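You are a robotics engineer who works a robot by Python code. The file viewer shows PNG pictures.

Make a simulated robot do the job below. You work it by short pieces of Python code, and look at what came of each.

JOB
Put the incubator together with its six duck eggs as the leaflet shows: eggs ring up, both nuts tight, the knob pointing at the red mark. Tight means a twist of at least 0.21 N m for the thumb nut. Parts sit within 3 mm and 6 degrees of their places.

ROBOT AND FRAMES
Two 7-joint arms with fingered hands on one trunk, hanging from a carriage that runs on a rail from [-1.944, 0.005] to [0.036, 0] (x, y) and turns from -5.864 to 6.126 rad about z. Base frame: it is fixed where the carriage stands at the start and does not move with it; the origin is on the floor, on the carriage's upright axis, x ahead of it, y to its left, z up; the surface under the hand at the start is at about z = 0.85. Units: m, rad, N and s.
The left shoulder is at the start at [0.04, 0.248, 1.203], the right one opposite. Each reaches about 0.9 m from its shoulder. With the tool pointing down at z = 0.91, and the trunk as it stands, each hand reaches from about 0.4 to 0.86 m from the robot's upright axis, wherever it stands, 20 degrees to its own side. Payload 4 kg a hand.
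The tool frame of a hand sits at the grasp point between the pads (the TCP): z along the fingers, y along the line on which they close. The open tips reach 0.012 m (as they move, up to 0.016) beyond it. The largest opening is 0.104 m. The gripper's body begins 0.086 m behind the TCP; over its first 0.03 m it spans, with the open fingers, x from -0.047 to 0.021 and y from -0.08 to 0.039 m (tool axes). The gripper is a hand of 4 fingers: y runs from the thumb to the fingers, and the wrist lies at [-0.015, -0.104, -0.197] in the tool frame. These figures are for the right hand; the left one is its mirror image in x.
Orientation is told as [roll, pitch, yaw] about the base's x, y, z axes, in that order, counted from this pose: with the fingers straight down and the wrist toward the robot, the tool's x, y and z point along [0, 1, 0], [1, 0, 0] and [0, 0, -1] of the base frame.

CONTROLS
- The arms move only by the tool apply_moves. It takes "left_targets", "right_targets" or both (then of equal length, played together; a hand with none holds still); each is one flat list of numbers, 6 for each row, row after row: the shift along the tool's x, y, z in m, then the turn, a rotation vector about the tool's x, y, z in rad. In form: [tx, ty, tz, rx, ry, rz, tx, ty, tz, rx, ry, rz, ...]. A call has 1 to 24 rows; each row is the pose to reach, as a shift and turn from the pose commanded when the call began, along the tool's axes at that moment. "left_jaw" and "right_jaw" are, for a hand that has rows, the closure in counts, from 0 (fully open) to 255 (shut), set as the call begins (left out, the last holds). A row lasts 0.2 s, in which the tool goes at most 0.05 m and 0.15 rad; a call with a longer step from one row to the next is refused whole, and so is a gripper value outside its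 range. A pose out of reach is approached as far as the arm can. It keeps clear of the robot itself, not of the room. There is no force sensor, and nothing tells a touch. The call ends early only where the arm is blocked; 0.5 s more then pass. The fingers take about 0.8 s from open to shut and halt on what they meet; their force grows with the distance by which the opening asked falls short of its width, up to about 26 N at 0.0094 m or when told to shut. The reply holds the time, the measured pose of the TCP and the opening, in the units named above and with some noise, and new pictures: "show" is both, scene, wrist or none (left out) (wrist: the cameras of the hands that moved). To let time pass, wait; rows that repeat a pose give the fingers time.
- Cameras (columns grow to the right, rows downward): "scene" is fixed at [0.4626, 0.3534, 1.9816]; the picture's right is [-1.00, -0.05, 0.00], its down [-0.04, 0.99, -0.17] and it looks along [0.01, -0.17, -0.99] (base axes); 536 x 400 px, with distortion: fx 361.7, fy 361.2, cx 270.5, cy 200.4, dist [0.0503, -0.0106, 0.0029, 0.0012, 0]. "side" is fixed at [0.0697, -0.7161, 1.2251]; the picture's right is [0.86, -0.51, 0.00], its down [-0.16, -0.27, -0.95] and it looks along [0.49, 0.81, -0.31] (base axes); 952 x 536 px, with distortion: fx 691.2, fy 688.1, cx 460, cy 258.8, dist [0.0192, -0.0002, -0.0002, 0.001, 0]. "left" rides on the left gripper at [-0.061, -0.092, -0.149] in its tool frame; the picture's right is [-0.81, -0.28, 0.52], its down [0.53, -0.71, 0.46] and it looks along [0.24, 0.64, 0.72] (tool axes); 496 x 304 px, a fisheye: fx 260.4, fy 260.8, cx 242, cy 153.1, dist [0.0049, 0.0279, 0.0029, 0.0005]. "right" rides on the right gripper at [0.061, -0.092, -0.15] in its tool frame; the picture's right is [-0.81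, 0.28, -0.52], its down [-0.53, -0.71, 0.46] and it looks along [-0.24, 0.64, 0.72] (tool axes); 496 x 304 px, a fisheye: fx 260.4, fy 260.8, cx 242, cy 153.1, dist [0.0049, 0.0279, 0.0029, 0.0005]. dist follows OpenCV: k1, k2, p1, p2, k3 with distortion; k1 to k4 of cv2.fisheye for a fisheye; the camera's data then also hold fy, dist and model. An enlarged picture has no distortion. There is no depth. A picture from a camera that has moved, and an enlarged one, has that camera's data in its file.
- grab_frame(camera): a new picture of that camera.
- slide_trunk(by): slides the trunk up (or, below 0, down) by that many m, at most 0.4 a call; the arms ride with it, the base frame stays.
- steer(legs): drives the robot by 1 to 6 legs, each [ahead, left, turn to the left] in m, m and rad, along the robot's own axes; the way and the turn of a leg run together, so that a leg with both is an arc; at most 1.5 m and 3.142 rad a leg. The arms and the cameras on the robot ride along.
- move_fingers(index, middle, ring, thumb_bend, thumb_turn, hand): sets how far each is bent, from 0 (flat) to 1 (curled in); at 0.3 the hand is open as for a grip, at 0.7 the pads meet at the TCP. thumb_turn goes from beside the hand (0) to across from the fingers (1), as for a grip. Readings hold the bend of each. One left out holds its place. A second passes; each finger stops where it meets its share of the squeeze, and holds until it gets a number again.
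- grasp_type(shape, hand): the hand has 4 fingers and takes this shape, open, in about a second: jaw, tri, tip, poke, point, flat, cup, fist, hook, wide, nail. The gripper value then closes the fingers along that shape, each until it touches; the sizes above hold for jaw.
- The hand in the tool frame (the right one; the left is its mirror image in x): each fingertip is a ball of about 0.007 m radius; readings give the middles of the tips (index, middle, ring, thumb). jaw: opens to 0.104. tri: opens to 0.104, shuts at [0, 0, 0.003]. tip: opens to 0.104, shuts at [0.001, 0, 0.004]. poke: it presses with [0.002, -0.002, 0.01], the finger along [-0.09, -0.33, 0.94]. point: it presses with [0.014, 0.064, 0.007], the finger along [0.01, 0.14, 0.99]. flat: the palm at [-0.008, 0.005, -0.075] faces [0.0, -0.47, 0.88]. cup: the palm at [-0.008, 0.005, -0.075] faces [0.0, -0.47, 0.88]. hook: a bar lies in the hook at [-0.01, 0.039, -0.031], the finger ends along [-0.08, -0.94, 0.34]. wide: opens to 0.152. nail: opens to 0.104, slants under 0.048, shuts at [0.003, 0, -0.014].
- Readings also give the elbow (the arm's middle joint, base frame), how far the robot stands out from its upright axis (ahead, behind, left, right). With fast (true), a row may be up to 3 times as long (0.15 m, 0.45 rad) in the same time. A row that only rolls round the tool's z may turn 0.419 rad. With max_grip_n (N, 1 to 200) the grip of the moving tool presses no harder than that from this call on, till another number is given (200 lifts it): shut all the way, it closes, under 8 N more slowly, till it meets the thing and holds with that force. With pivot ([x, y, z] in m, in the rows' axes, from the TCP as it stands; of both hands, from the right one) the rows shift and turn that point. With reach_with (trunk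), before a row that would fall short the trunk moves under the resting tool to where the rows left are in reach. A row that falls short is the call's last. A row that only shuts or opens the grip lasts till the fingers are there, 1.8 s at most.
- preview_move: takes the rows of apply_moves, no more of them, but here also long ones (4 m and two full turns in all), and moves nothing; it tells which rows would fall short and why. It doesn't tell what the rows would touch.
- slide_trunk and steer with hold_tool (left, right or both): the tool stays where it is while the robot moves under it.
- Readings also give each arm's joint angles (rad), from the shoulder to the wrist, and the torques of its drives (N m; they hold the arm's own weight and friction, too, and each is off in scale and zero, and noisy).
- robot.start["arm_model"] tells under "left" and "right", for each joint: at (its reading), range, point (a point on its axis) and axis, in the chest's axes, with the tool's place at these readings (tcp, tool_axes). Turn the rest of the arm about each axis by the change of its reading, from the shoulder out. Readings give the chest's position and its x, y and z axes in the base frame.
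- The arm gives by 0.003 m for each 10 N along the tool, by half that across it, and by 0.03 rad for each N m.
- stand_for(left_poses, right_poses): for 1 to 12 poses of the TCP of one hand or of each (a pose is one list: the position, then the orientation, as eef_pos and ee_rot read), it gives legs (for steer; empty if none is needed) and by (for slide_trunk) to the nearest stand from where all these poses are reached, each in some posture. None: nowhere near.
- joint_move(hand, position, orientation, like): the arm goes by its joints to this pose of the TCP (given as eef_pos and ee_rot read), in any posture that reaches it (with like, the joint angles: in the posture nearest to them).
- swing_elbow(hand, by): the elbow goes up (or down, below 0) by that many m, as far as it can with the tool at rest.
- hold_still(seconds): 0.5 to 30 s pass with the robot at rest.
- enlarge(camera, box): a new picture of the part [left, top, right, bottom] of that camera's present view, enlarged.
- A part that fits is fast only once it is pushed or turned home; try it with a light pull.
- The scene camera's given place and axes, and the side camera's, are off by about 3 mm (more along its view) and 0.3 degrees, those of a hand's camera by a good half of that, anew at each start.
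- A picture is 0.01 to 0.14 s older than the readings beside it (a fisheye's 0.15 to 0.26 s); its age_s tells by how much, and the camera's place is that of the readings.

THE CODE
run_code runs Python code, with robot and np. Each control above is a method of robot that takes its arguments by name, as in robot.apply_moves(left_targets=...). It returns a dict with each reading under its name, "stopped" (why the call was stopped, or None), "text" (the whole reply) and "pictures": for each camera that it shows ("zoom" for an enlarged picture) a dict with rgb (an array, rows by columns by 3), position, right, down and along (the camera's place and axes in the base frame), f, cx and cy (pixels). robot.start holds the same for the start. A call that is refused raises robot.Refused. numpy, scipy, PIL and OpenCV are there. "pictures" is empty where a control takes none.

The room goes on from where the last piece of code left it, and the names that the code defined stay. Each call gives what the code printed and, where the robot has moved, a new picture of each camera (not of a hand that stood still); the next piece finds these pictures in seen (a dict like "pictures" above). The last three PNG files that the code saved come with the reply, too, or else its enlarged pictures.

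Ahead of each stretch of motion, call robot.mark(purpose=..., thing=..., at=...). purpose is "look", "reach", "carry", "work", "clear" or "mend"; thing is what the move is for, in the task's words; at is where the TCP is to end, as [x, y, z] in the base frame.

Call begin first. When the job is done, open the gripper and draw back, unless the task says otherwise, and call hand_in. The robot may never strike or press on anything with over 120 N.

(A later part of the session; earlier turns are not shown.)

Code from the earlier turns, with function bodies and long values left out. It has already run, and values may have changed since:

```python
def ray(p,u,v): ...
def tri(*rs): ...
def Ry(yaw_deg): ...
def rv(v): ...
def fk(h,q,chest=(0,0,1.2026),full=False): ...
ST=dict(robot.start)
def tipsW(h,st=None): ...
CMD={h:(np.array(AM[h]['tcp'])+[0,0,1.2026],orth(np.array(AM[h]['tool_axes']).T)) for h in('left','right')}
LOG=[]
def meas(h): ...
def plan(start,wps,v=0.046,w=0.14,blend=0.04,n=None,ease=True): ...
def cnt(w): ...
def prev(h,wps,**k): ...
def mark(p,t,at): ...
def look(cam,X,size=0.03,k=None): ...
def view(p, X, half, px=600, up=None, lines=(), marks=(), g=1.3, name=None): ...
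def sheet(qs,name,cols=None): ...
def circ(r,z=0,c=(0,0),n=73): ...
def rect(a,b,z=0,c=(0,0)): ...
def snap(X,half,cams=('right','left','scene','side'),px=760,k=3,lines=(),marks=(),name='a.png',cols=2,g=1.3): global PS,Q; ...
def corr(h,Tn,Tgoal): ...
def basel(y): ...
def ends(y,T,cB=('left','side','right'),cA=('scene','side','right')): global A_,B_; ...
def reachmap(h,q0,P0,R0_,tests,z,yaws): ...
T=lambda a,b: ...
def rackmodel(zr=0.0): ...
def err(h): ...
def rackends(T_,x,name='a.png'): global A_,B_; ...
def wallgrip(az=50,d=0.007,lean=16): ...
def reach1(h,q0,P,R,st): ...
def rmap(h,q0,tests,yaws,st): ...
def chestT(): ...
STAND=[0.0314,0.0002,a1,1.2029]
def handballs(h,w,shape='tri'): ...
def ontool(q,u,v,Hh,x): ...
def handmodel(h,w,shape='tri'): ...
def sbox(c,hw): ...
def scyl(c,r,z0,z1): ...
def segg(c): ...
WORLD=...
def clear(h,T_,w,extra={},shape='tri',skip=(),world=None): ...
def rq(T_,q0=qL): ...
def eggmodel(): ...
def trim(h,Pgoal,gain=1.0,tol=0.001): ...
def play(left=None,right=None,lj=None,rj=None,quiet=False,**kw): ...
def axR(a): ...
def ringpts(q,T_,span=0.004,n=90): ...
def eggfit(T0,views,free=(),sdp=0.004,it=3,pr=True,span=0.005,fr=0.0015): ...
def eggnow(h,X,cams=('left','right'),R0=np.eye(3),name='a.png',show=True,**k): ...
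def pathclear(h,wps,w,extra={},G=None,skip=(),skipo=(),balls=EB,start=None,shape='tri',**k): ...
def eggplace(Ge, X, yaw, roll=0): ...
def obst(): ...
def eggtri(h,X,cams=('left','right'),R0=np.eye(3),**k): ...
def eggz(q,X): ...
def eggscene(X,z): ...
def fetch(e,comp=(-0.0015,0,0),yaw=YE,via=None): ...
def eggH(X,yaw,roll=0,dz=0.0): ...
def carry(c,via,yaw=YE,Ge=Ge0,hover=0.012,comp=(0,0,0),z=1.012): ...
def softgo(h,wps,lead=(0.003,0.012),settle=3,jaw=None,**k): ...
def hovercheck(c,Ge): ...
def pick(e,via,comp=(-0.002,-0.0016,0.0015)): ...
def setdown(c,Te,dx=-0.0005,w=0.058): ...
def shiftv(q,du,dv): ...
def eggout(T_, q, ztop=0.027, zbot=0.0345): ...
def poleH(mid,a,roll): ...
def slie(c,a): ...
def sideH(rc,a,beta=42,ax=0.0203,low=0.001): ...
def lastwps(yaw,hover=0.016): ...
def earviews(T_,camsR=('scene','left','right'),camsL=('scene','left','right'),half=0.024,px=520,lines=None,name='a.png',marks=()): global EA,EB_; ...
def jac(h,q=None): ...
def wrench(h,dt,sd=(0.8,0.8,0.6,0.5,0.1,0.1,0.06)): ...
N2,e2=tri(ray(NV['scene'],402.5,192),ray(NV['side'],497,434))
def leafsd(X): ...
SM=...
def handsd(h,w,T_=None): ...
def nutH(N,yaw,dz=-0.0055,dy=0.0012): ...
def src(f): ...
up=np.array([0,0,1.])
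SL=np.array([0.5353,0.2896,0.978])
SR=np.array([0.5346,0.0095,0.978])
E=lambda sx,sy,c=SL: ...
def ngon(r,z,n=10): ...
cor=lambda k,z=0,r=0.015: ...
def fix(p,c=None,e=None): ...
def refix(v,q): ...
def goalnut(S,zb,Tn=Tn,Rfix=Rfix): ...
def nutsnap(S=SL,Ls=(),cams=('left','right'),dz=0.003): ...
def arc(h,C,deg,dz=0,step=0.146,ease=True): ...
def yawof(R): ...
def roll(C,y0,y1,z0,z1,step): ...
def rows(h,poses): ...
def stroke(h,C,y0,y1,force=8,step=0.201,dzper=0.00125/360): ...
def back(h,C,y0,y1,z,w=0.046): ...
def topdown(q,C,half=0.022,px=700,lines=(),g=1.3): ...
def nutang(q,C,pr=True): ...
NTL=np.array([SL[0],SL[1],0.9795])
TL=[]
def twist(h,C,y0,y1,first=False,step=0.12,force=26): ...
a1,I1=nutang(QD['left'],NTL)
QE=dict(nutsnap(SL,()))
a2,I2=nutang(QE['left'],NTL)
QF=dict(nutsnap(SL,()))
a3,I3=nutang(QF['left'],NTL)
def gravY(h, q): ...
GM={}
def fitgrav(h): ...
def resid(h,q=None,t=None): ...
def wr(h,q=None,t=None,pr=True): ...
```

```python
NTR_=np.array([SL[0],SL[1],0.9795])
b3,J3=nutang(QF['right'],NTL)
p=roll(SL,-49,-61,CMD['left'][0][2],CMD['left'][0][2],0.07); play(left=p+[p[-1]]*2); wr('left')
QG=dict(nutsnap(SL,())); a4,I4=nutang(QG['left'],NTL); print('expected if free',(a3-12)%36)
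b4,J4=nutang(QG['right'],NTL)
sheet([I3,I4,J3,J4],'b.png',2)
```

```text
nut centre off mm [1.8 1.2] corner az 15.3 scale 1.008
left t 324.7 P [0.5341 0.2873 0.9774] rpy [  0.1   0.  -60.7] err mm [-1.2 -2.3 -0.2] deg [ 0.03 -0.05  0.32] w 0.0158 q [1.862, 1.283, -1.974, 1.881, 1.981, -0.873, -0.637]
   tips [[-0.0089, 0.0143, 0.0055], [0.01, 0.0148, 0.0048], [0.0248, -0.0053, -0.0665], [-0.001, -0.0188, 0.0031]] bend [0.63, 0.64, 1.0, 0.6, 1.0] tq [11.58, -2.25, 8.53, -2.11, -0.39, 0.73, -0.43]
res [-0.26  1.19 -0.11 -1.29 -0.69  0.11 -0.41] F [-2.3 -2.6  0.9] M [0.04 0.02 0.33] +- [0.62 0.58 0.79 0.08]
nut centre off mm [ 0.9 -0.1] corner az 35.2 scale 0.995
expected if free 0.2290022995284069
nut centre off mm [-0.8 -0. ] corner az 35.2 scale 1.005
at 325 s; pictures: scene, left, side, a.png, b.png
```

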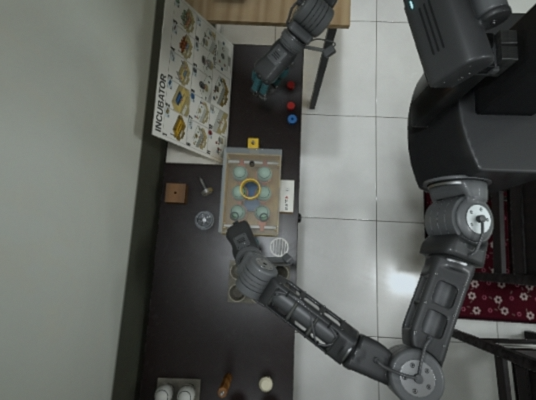

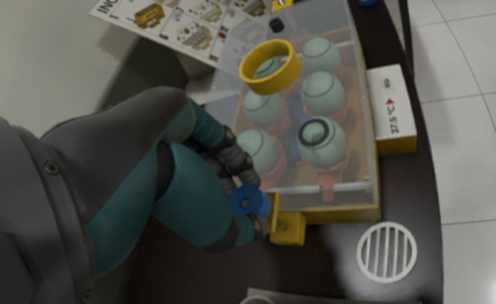

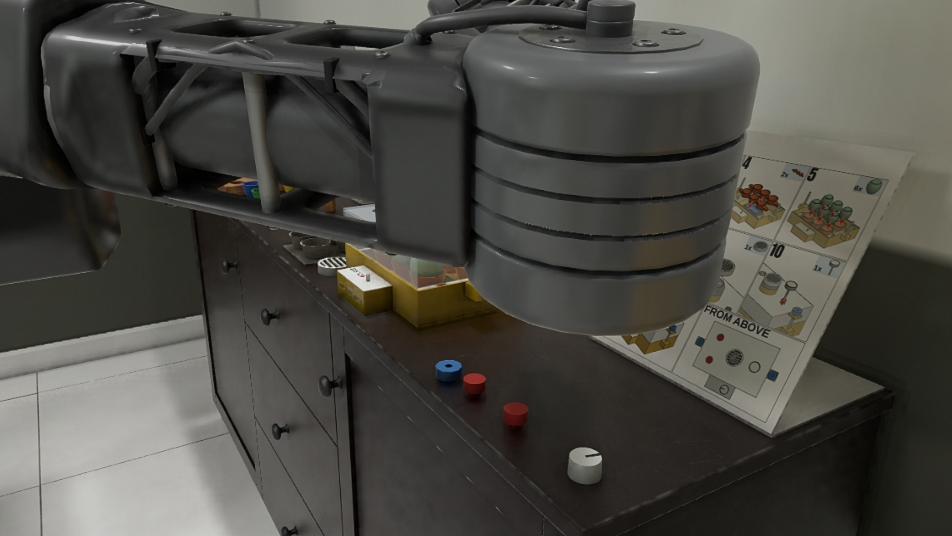

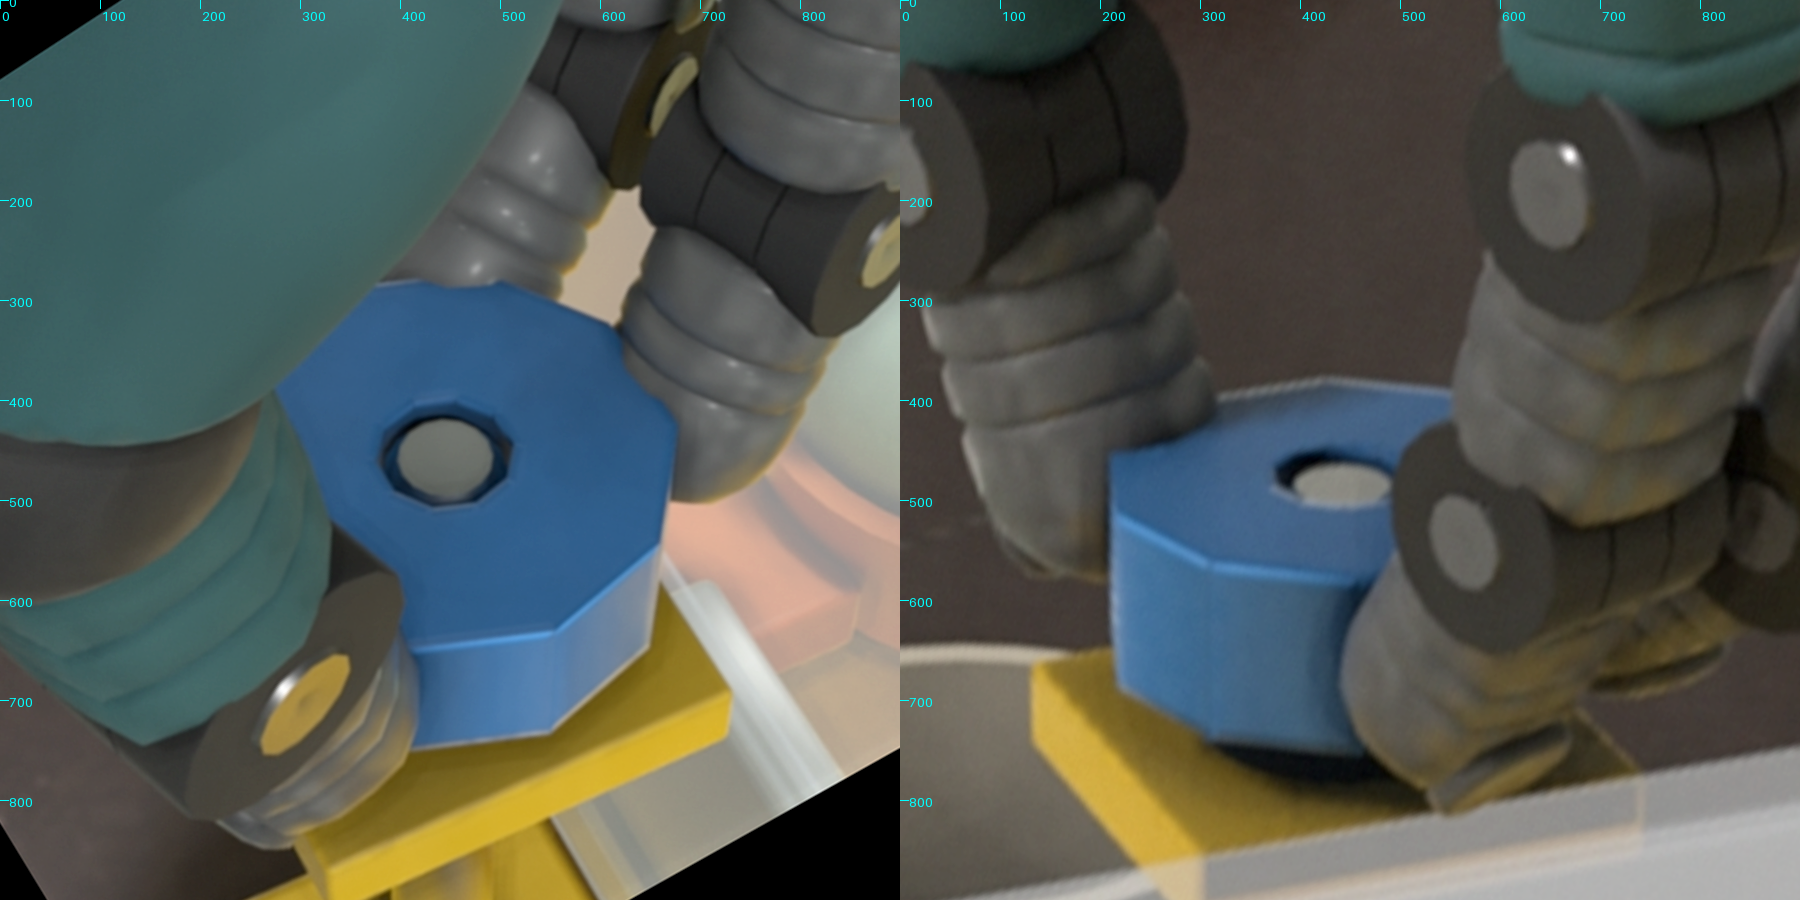

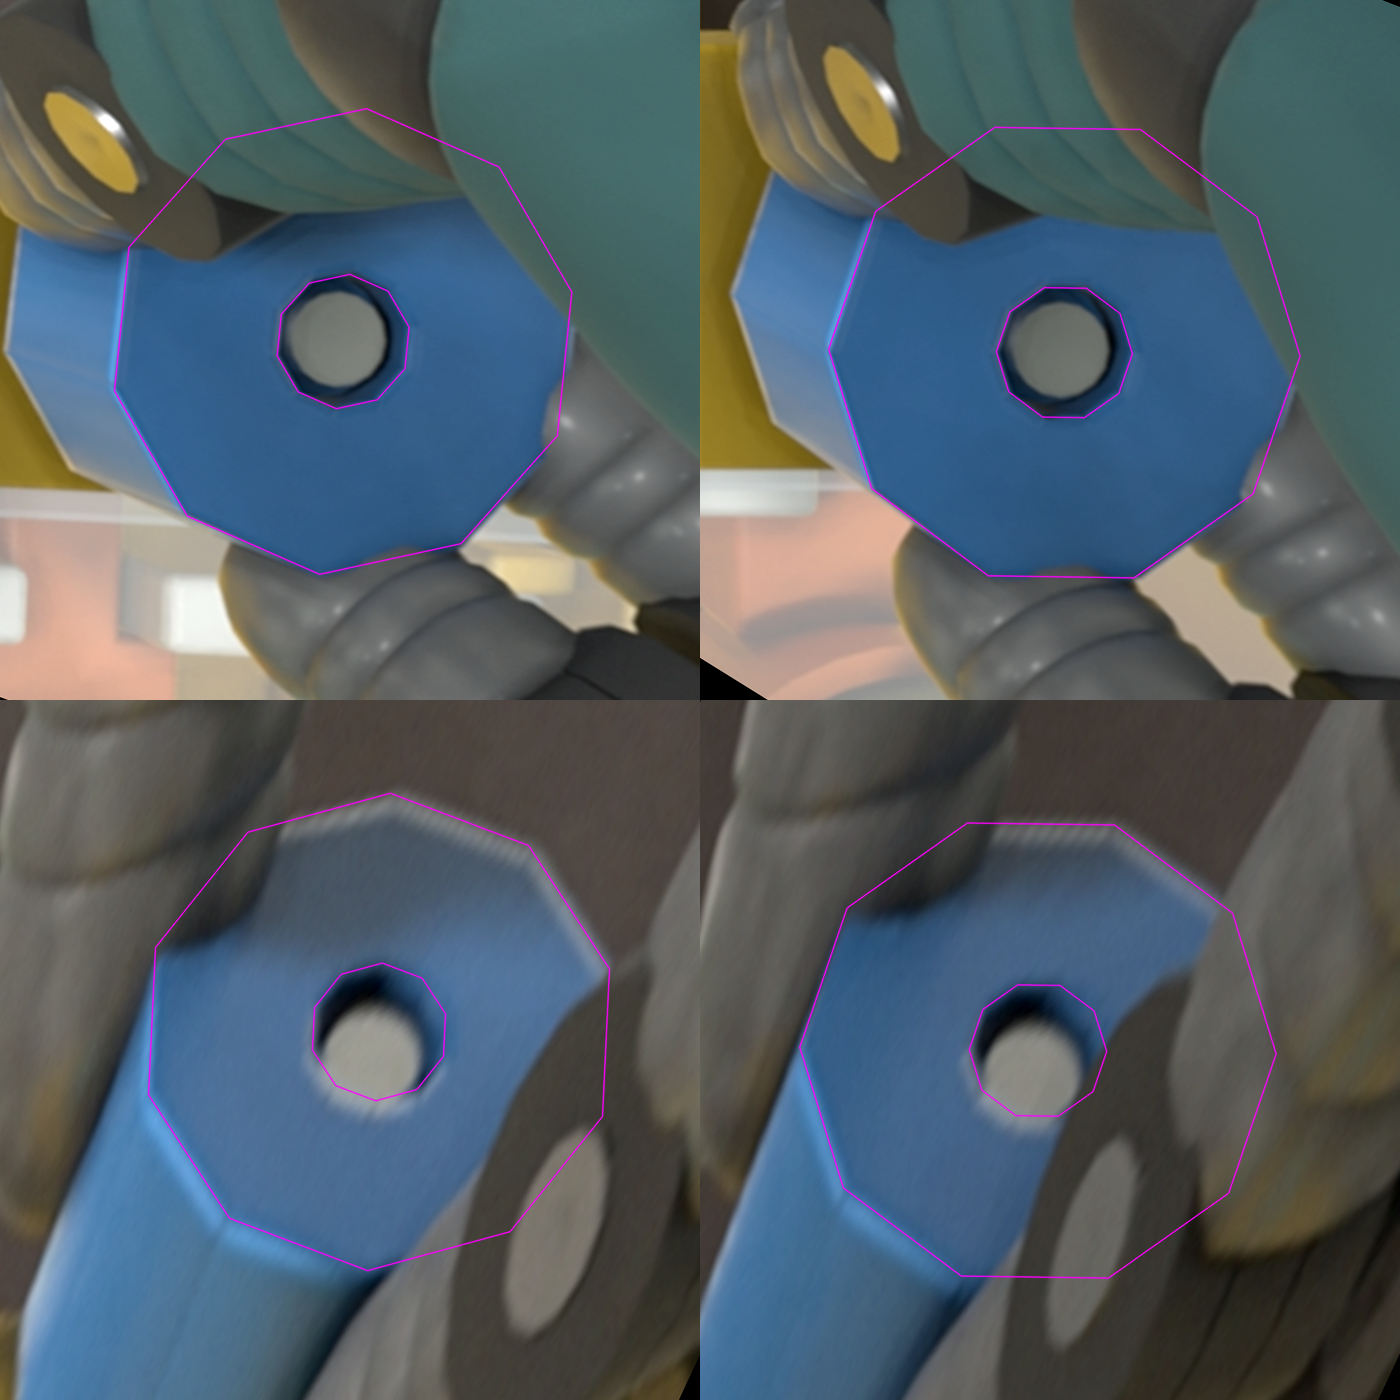

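```python
p=roll(SL,-61,-75,CMD['left'][0][2],CMD['left'][0][2],0.07); play(left=p+[p[-1]]*2); wr('left')
r=robot.grab_frame(camera='side'); print([k for k in r if k!='pictures'])
QG=dict(nutsnap(SL,())); a5,I5=nutang(QG['left'],NTL); print('expected if free',(a4-14)%36)
EA=dict(snap(SR,0.028,cams=('scene',),k=6,px=700,lines=[circ(0.004)+SR,rect(.015,.015)+[SR[0],SR[1],0.9625]],name=None or 'c.png',cols=1))
sheet([I5,EA['scene']],'b.png',2)
```

```text
left t 326.2 P [0.5344 0.2877 0.9774] rpy [  0.1  -0.3 -74.3] err mm [-0.9 -1.9 -0.2] deg [-0.25 -0.19  0.69] w 0.0158 q [1.82, 1.227, -1.944, 1.78, 2.152, -0.986, -0.963]
   tips [[-0.0089, 0.0143, 0.0055], [0.0104, 0.0147, 0.0042], [0.0248, -0.0053, -0.0665], [-0.001, -0.0188, 0.0031]] bend [0.63, 0.64, 1.0, 0.6, 1.0] tq [11.88, -2.67, 8.77, -1.87, 0.05, 0.12, -0.4]
res [-0.86  0.4   0.24 -0.97 -0.42 -0.36 -0.38] F [-0.2 -2.7 -0.4] M [ 0.03 -0.04  0.43] +- [0.59 0.57 0.75 0.08]
['stopped', 'text', 'taken']
nut centre off mm [-0.6 -0.4] corner az 27.4 scale 0.988
expected if free 21.17171854771008
at 326 s; pictures: scene, left, side, a.png, c.png, b.png
```

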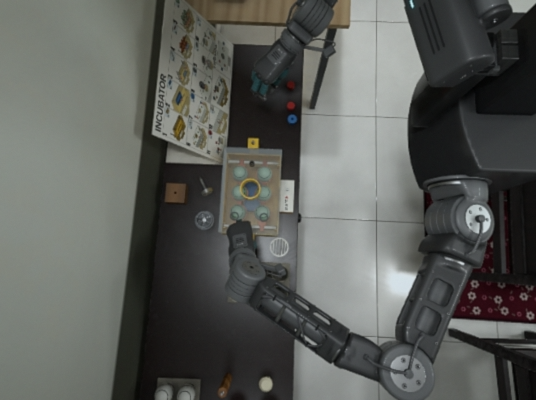

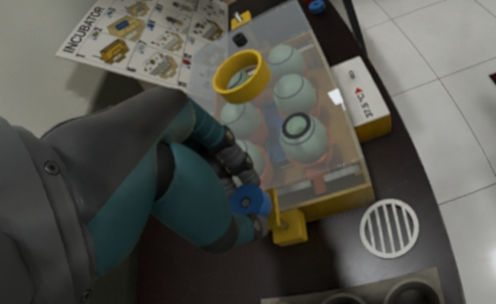

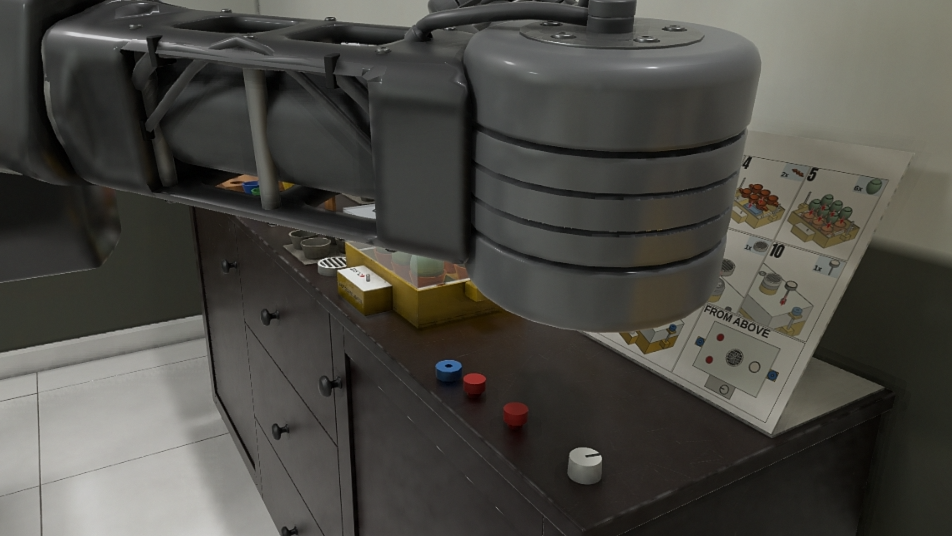

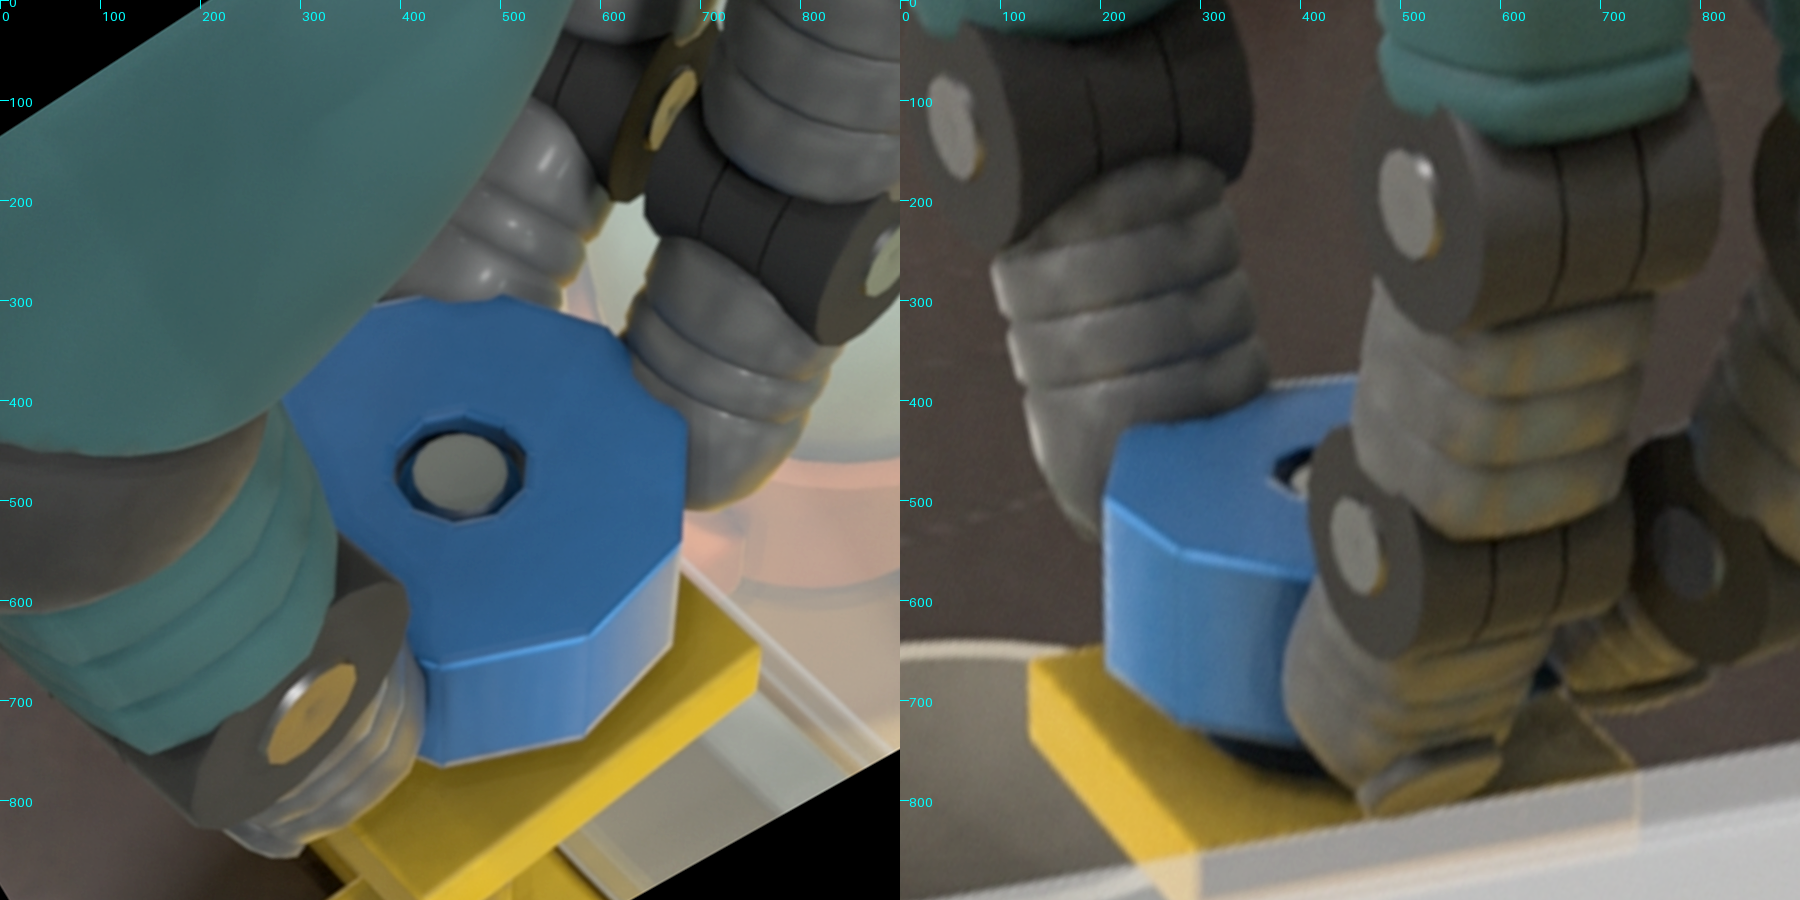

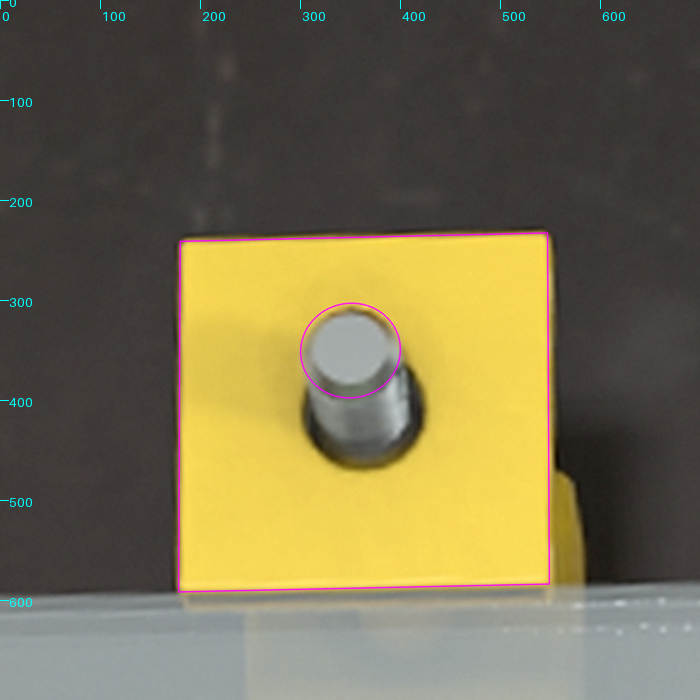

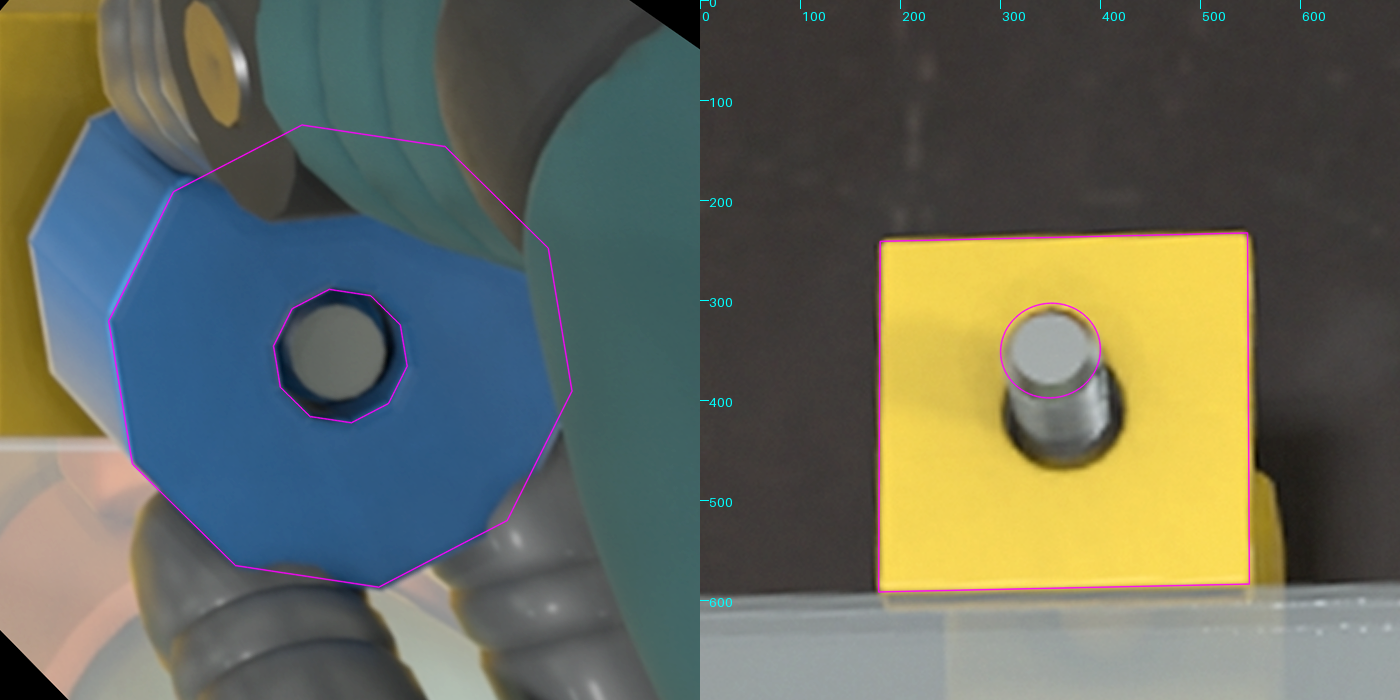

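```python
F0=np.array([0.675,0.237,0.885])
snap(F0,0.045,cams=('scene','right','left','side'),k=6,px=800)
lf=look('scene',[0.70,-0.16,0.98],0.26,6)
q1=view(lf,[0.690,-0.165,0.955],(0.15,0.075),1600,up=np.array([1.,0,0])); q1['img'].save('b.png')
```

```text
at 326 s; pictures: a.png, b.png
```

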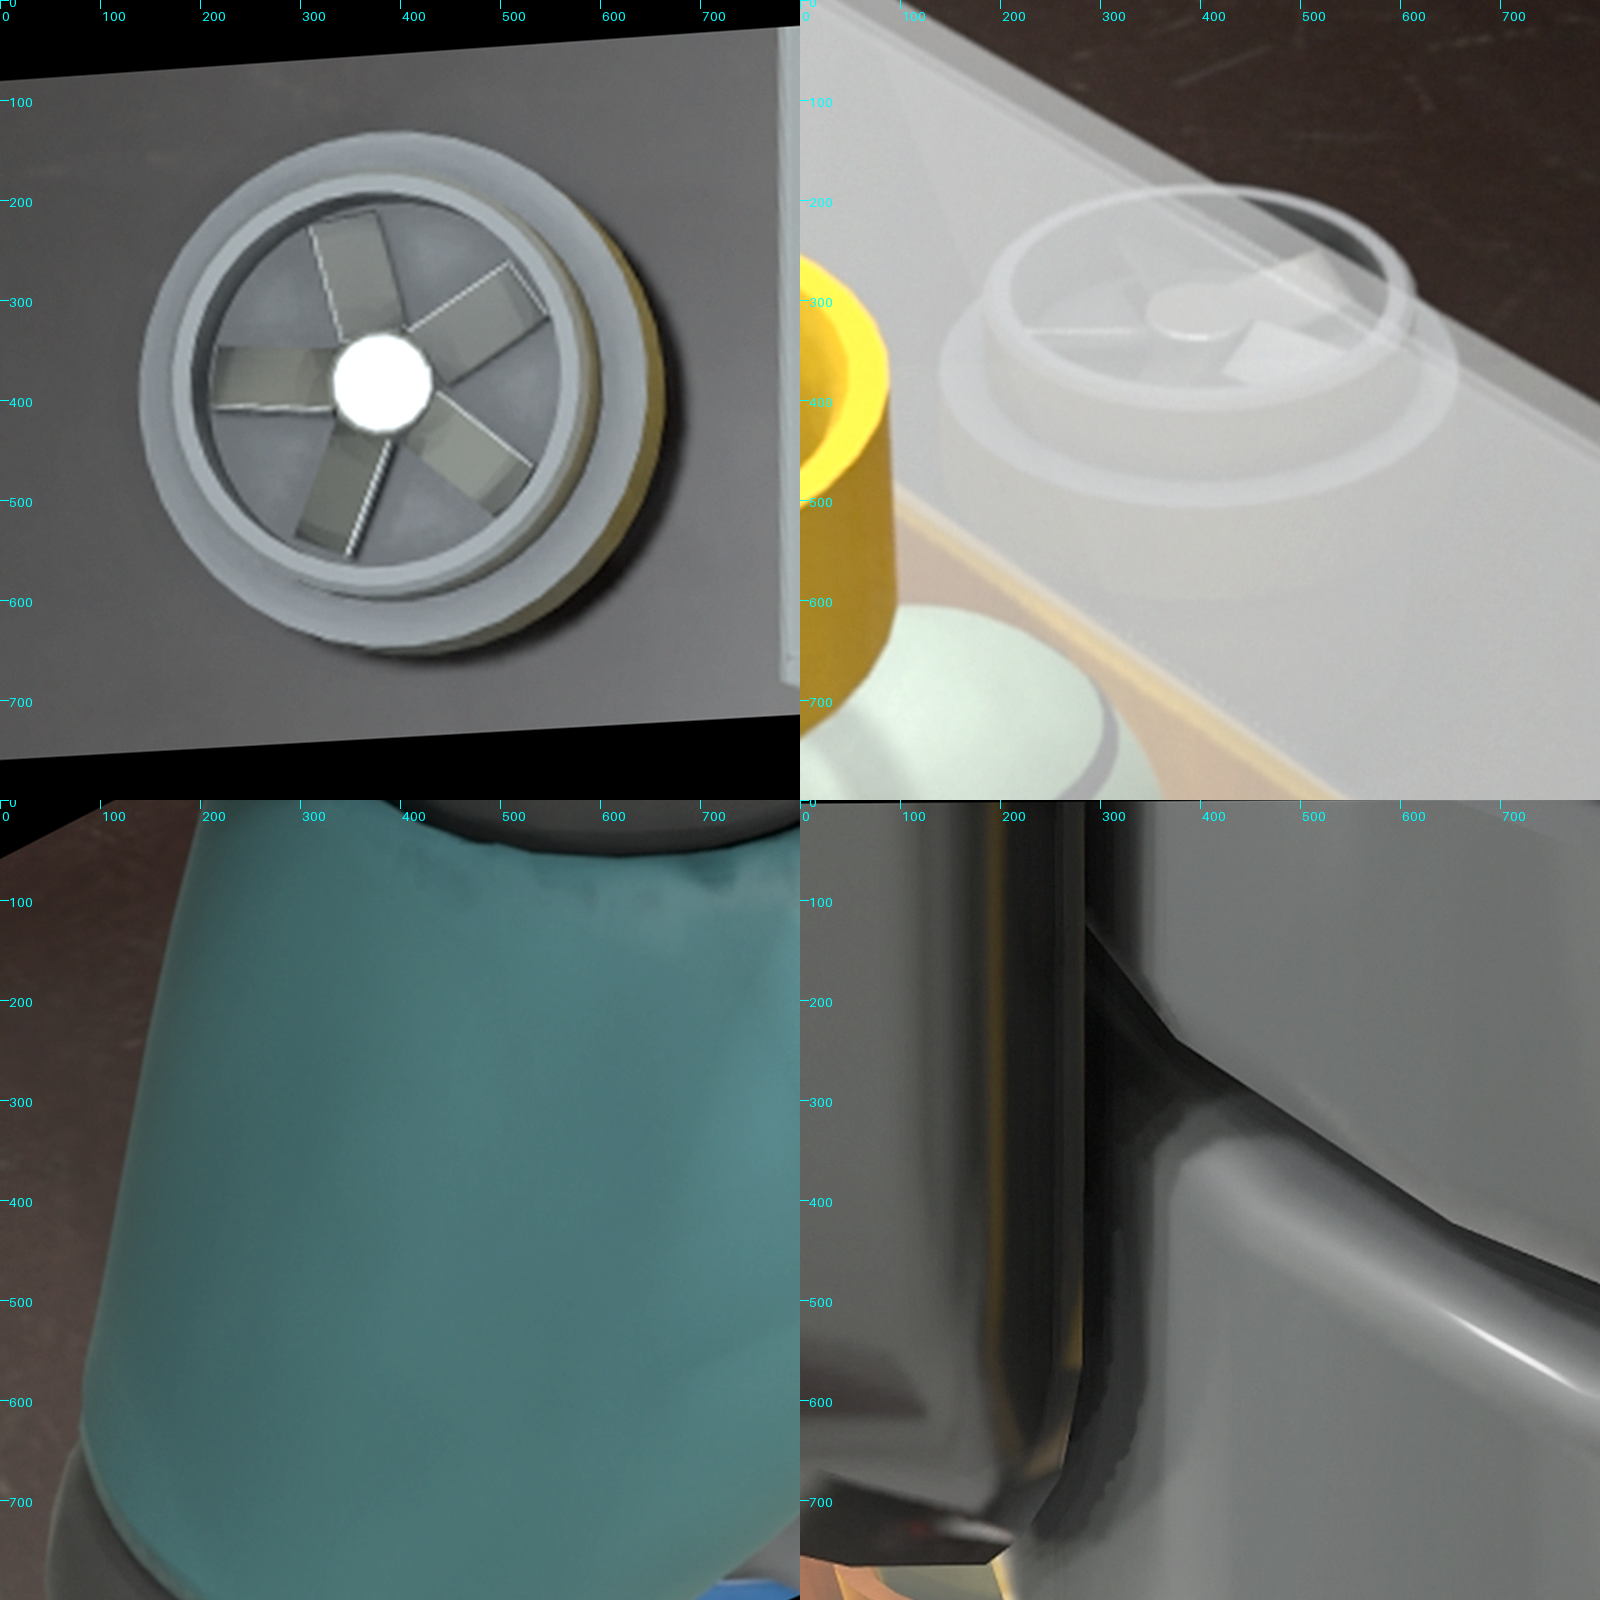

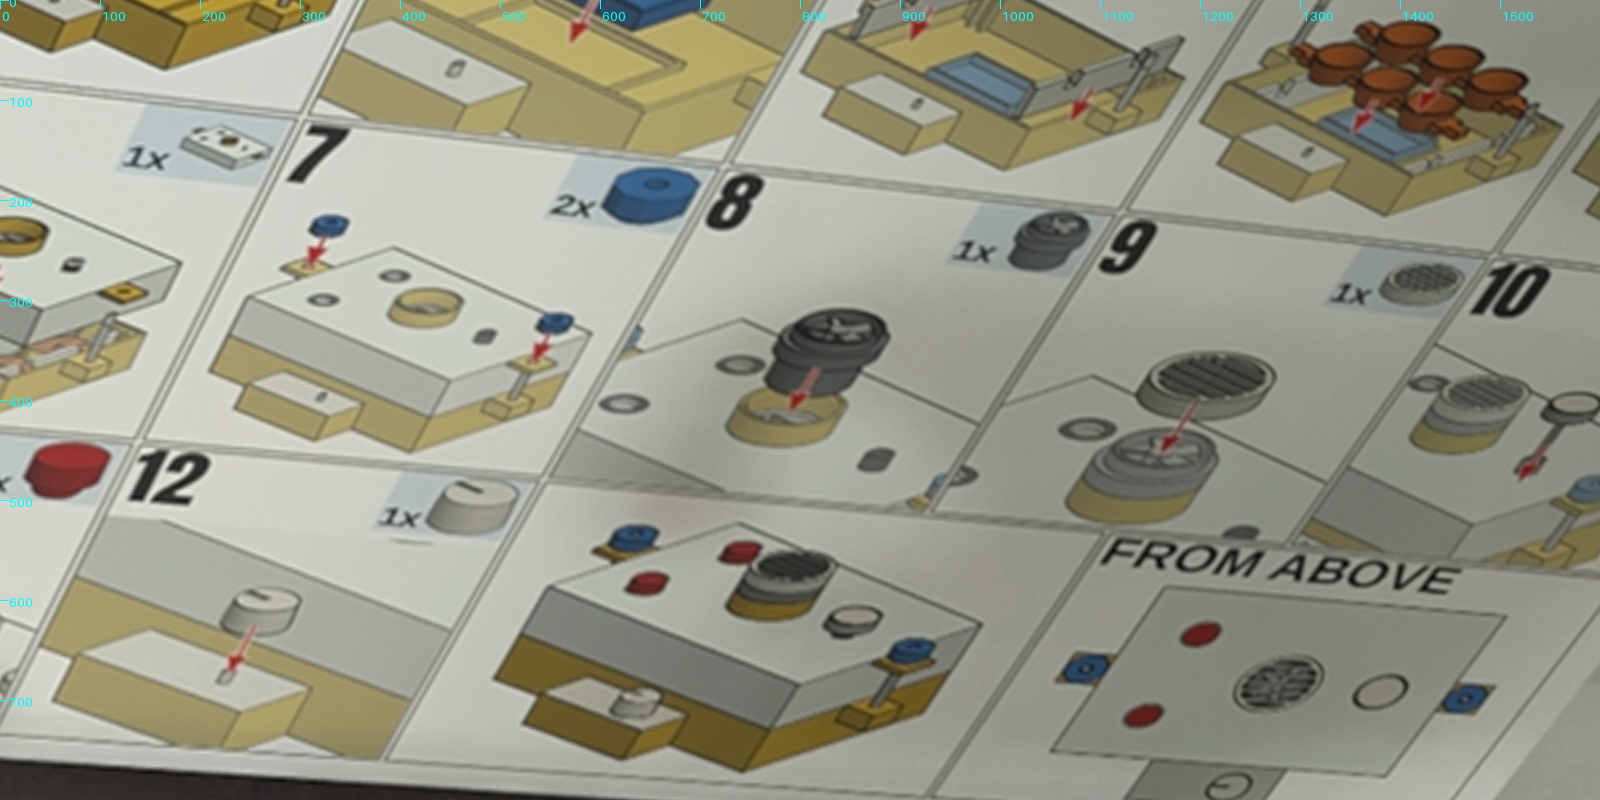

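```python
Ft,e1=tri(ray(Q['scene'],379,380),ray(Q['right'],398,297)); Ff,e2=tri(ray(Q['scene'],394,389),ray(Q['right'],399,372)); print(Ft,e1,Ff,e2)
WORLD['studL']=scyl(SL,0.015,0.9,0.9797)
SM.pop('nut1',None)
P,R=CMD['left']
wl=[(P+[0,0,0.035],R),(np.array([0.61,0.275,1.04]),Ry(-85)),(np.array([0.675,0.238,1.0]),Ry(-90))]
pathclear('left',wl,0.046,skip=('studL',)); prev('left',wl)
for y in (18,54):
    Hn=nutH(N2,y); print(y,clear('right',Hn,0.042,{k:v for k,v in SM.items() if k!='nut2'},skip=('table',)))
Hn=nutH(N2,54)
wr_=[(np.array([0.425,-0.11,0.95]),Hn[1]),(Hn[0]+0.04*up,Hn[1]),(Hn[0]+0.016*up,Hn[1])]
pathclear('right',wr_,0.042,extra=SM); prev('right',wr_)
q=ST['right_joint angles']
q,e=reach1('right',q,*Hn,STAND); print(np.round(q,2),e)
for y in (90,120,150,160,120,60,0,-60,-92):
    q,e=reach1('right',q,SR+[0,0,0.005],Ry(y),STAND)
    p_,r_,pts,ax=fk('right',q,(0,0,STAND[3]),True)
    print(y,round(e*1000,1),np.round(q,2),np.round(pts[3]+[STAND[0],0,0],2),np.round(pts[5]+[STAND[0],0,0],2),clear('right',(SR+[0,0,.001],Ry(y)),0.046,skip=('studR',),extra={'lh':handsd('left',0.046,wl[-1])}))
```

```text
[0.6745 0.2363 0.8991] [0.00024892960601546047, 0.0002489296060152677] [0.6746 0.2363 0.8892] [0.000269567638134872, 0.0002695676381349413]
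clear hand (8.7, 'lid', 0) load None of 21
6 every row is in reach
left fingertips at the last pose, as now bent (base frame): [[0.666, 0.223, 0.995], [0.685, 0.224, 0.996], [0.7, 0.243, 1.066], [0.674, 0.257, 0.997]]
18 (28.1, 'plug1')
54 (11.1, 'plug1')
clear hand (8.6, 'nut2', 22) load None of 23
6 every row is in reach
right fingertips at the last pose, as now bent (base frame): [[0.419, -0.091, 0.877], [0.433, -0.103, 0.877], [0.434, -0.129, 0.937], [0.409, -0.121, 0.878]]
[ 1.11  1.09 -1.56  2.3   0.9  -0.82  0.42] 4.25066320489532e-05
90 0.0 [ 1.41  0.56 -1.43  1.66  1.76 -1.07 -0.55] [ 0.36 -0.39  1.16] [ 0.55 -0.1   1.18] (4.4, 'lid')
120 0.2 [ 1.4   0.4  -1.38  1.4   1.97 -1.38 -1.15] [ 0.38 -0.35  1.15] [ 0.6  -0.07  1.18] (4.4, 'lid')
150 0.1 [ 1.43  0.22 -1.4   1.14  2.03 -1.71 -1.64] [ 0.39 -0.29  1.16] [ 0.63 -0.03  1.18] (4.4, 'lid')
160 0.0 [ 1.44  0.16 -1.41  1.07  2.02 -1.81 -1.8 ] [ 0.39 -0.27  1.17] [ 0.64 -0.01  1.18] (4.4, 'lid')
120 0.0 [ 1.4   0.41 -1.39  1.4   1.98 -1.37 -1.15] [ 0.38 -0.35  1.16] [ 0.6  -0.07  1.18] (4.4, 'lid')
60 0.0 [ 1.52  0.62 -1.57  1.86  1.37 -0.92  0.25] [ 0.35 -0.41  1.19] [ 0.5  -0.09  1.18] (4.4, 'lid')
0 0.1 [ 1.55  0.43 -1.62  1.94  0.89 -1.5   1.55] [ 0.38 -0.36  1.2 ] [ 0.43 -0.01  1.18] (5.9, 'lid')
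-60 0.1 [ 1.62  0.11 -1.68  1.56  1.22 -1.98  2.44] [ 0.4  -0.25  1.22] [0.47 0.09 1.18] (5.2, 'lid')
-92 0.0 [ 1.74 -0.04 -1.85  1.28  1.64 -1.98  2.86] [ 0.39 -0.21  1.25] [0.52 0.11 1.18] (5.2, 'lid')
at 326 s; pictures: scene, side
```

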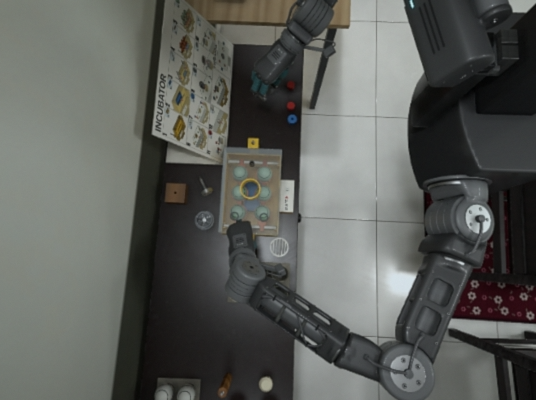

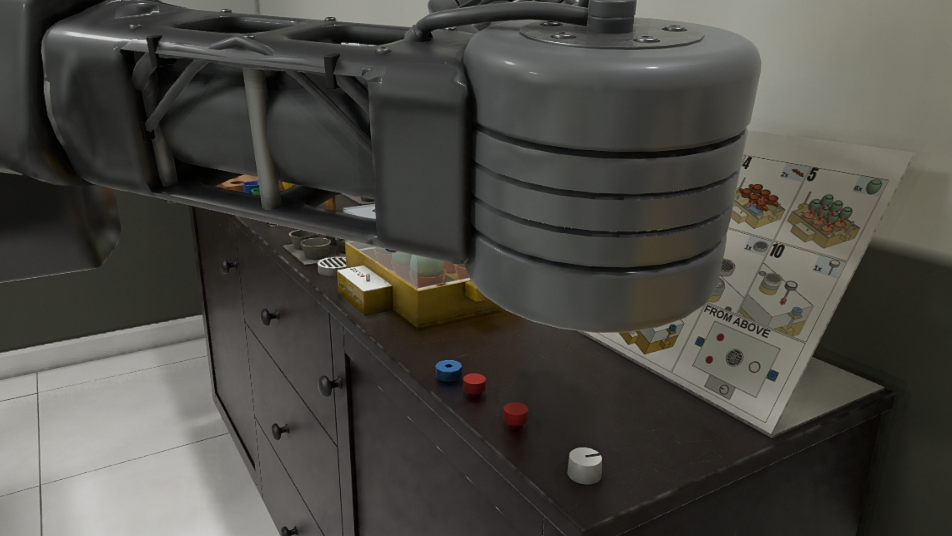

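```python
P,R=CMD['left']
pl=[(P,R),(P+[0,0,0.004],R)]; pl+=plan(pl[-1],[(P+[0,0,0.04],R),(np.array([0.61,0.275,1.04]),Ry(-85)),(np.array([0.6746,0.2363,0.99]),Ry(-90))],blend=0.025)
pr_=plan(CMD['right'],wr_,blend=0.03,n=len(pl)-2); pr_+=[pr_[-1]]*2
print(len(pl),len(pr_),min(clear('left',T_,0.072,skip=('studL',)) for T_ in pl))
mark('reach','thumb nut',Hn[0])
play(left=pl,right=pr_,lj=cnt(0.072),rj=cnt(0.042))
tw=tipsW('right'); print(tw, np.round((meas('right')[0]-Hn[0])*1000,1))
L=[circ(0.015,0,(0,0))+N2,circ(0.0043)+N2]
snap(N2+[0,0,0.005],0.045,cams=('right','side'),k=4,lines=L,marks=[tw[0],tw[1],tw[3]]);
```

```text
8 8 (3.0, 'lid')
left t 328.4 P [0.6739 0.2338 0.9908] rpy [ -0.2  -0.2 -90. ] err mm [-0.7 -2.5  0.8] deg [-0.23  0.23  0.05] w 0.0716 q [1.663, 0.648, -1.81, 0.988, 2.375, -1.293, -1.379]
   tips [[-0.0079, 0.0422, 0.0029], [0.0079, 0.0434, 0.0042], [0.025, -0.0071, -0.0546], [-0.0005, -0.0442, 0.0034]] bend [0.43, 0.42, 0.95, 0.42, 0.99] tq [19.32, -0.44, 7.04, -1.15, 0.57, 0.18, 0.05]
right t 328.4 P [ 0.4165 -0.1087  0.8822] rpy [-0.1  0.  53.6] err mm [-2.   0.6  1.4] deg [-0.03 -0.05 -0.37] w 0.0416 q [1.127, 1.1, -1.531, 2.335, 0.923, -0.852, 0.428]
   tips [[0.009, 0.0281, 0.0042], [-0.0078, 0.0284, 0.0043], [-0.0254, -0.0076, -0.056], [0.0004, -0.0288, 0.0031]] bend [0.54, 0.54, 0.95, 0.54, 1.0] tq [11.58, 3.21, 4.32, 3.95, 0.07, 0.9, 0.36]
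[[ 0.4259 -0.0807  0.878 ]
 [ 0.4396 -0.0905  0.8779]
 [ 0.4324 -0.1298  0.9382]
 [ 0.3991 -0.1317  0.8791]] [-2.   0.6 17.4]
at 328 s; pictures: scene, right, left, side, a.png
```

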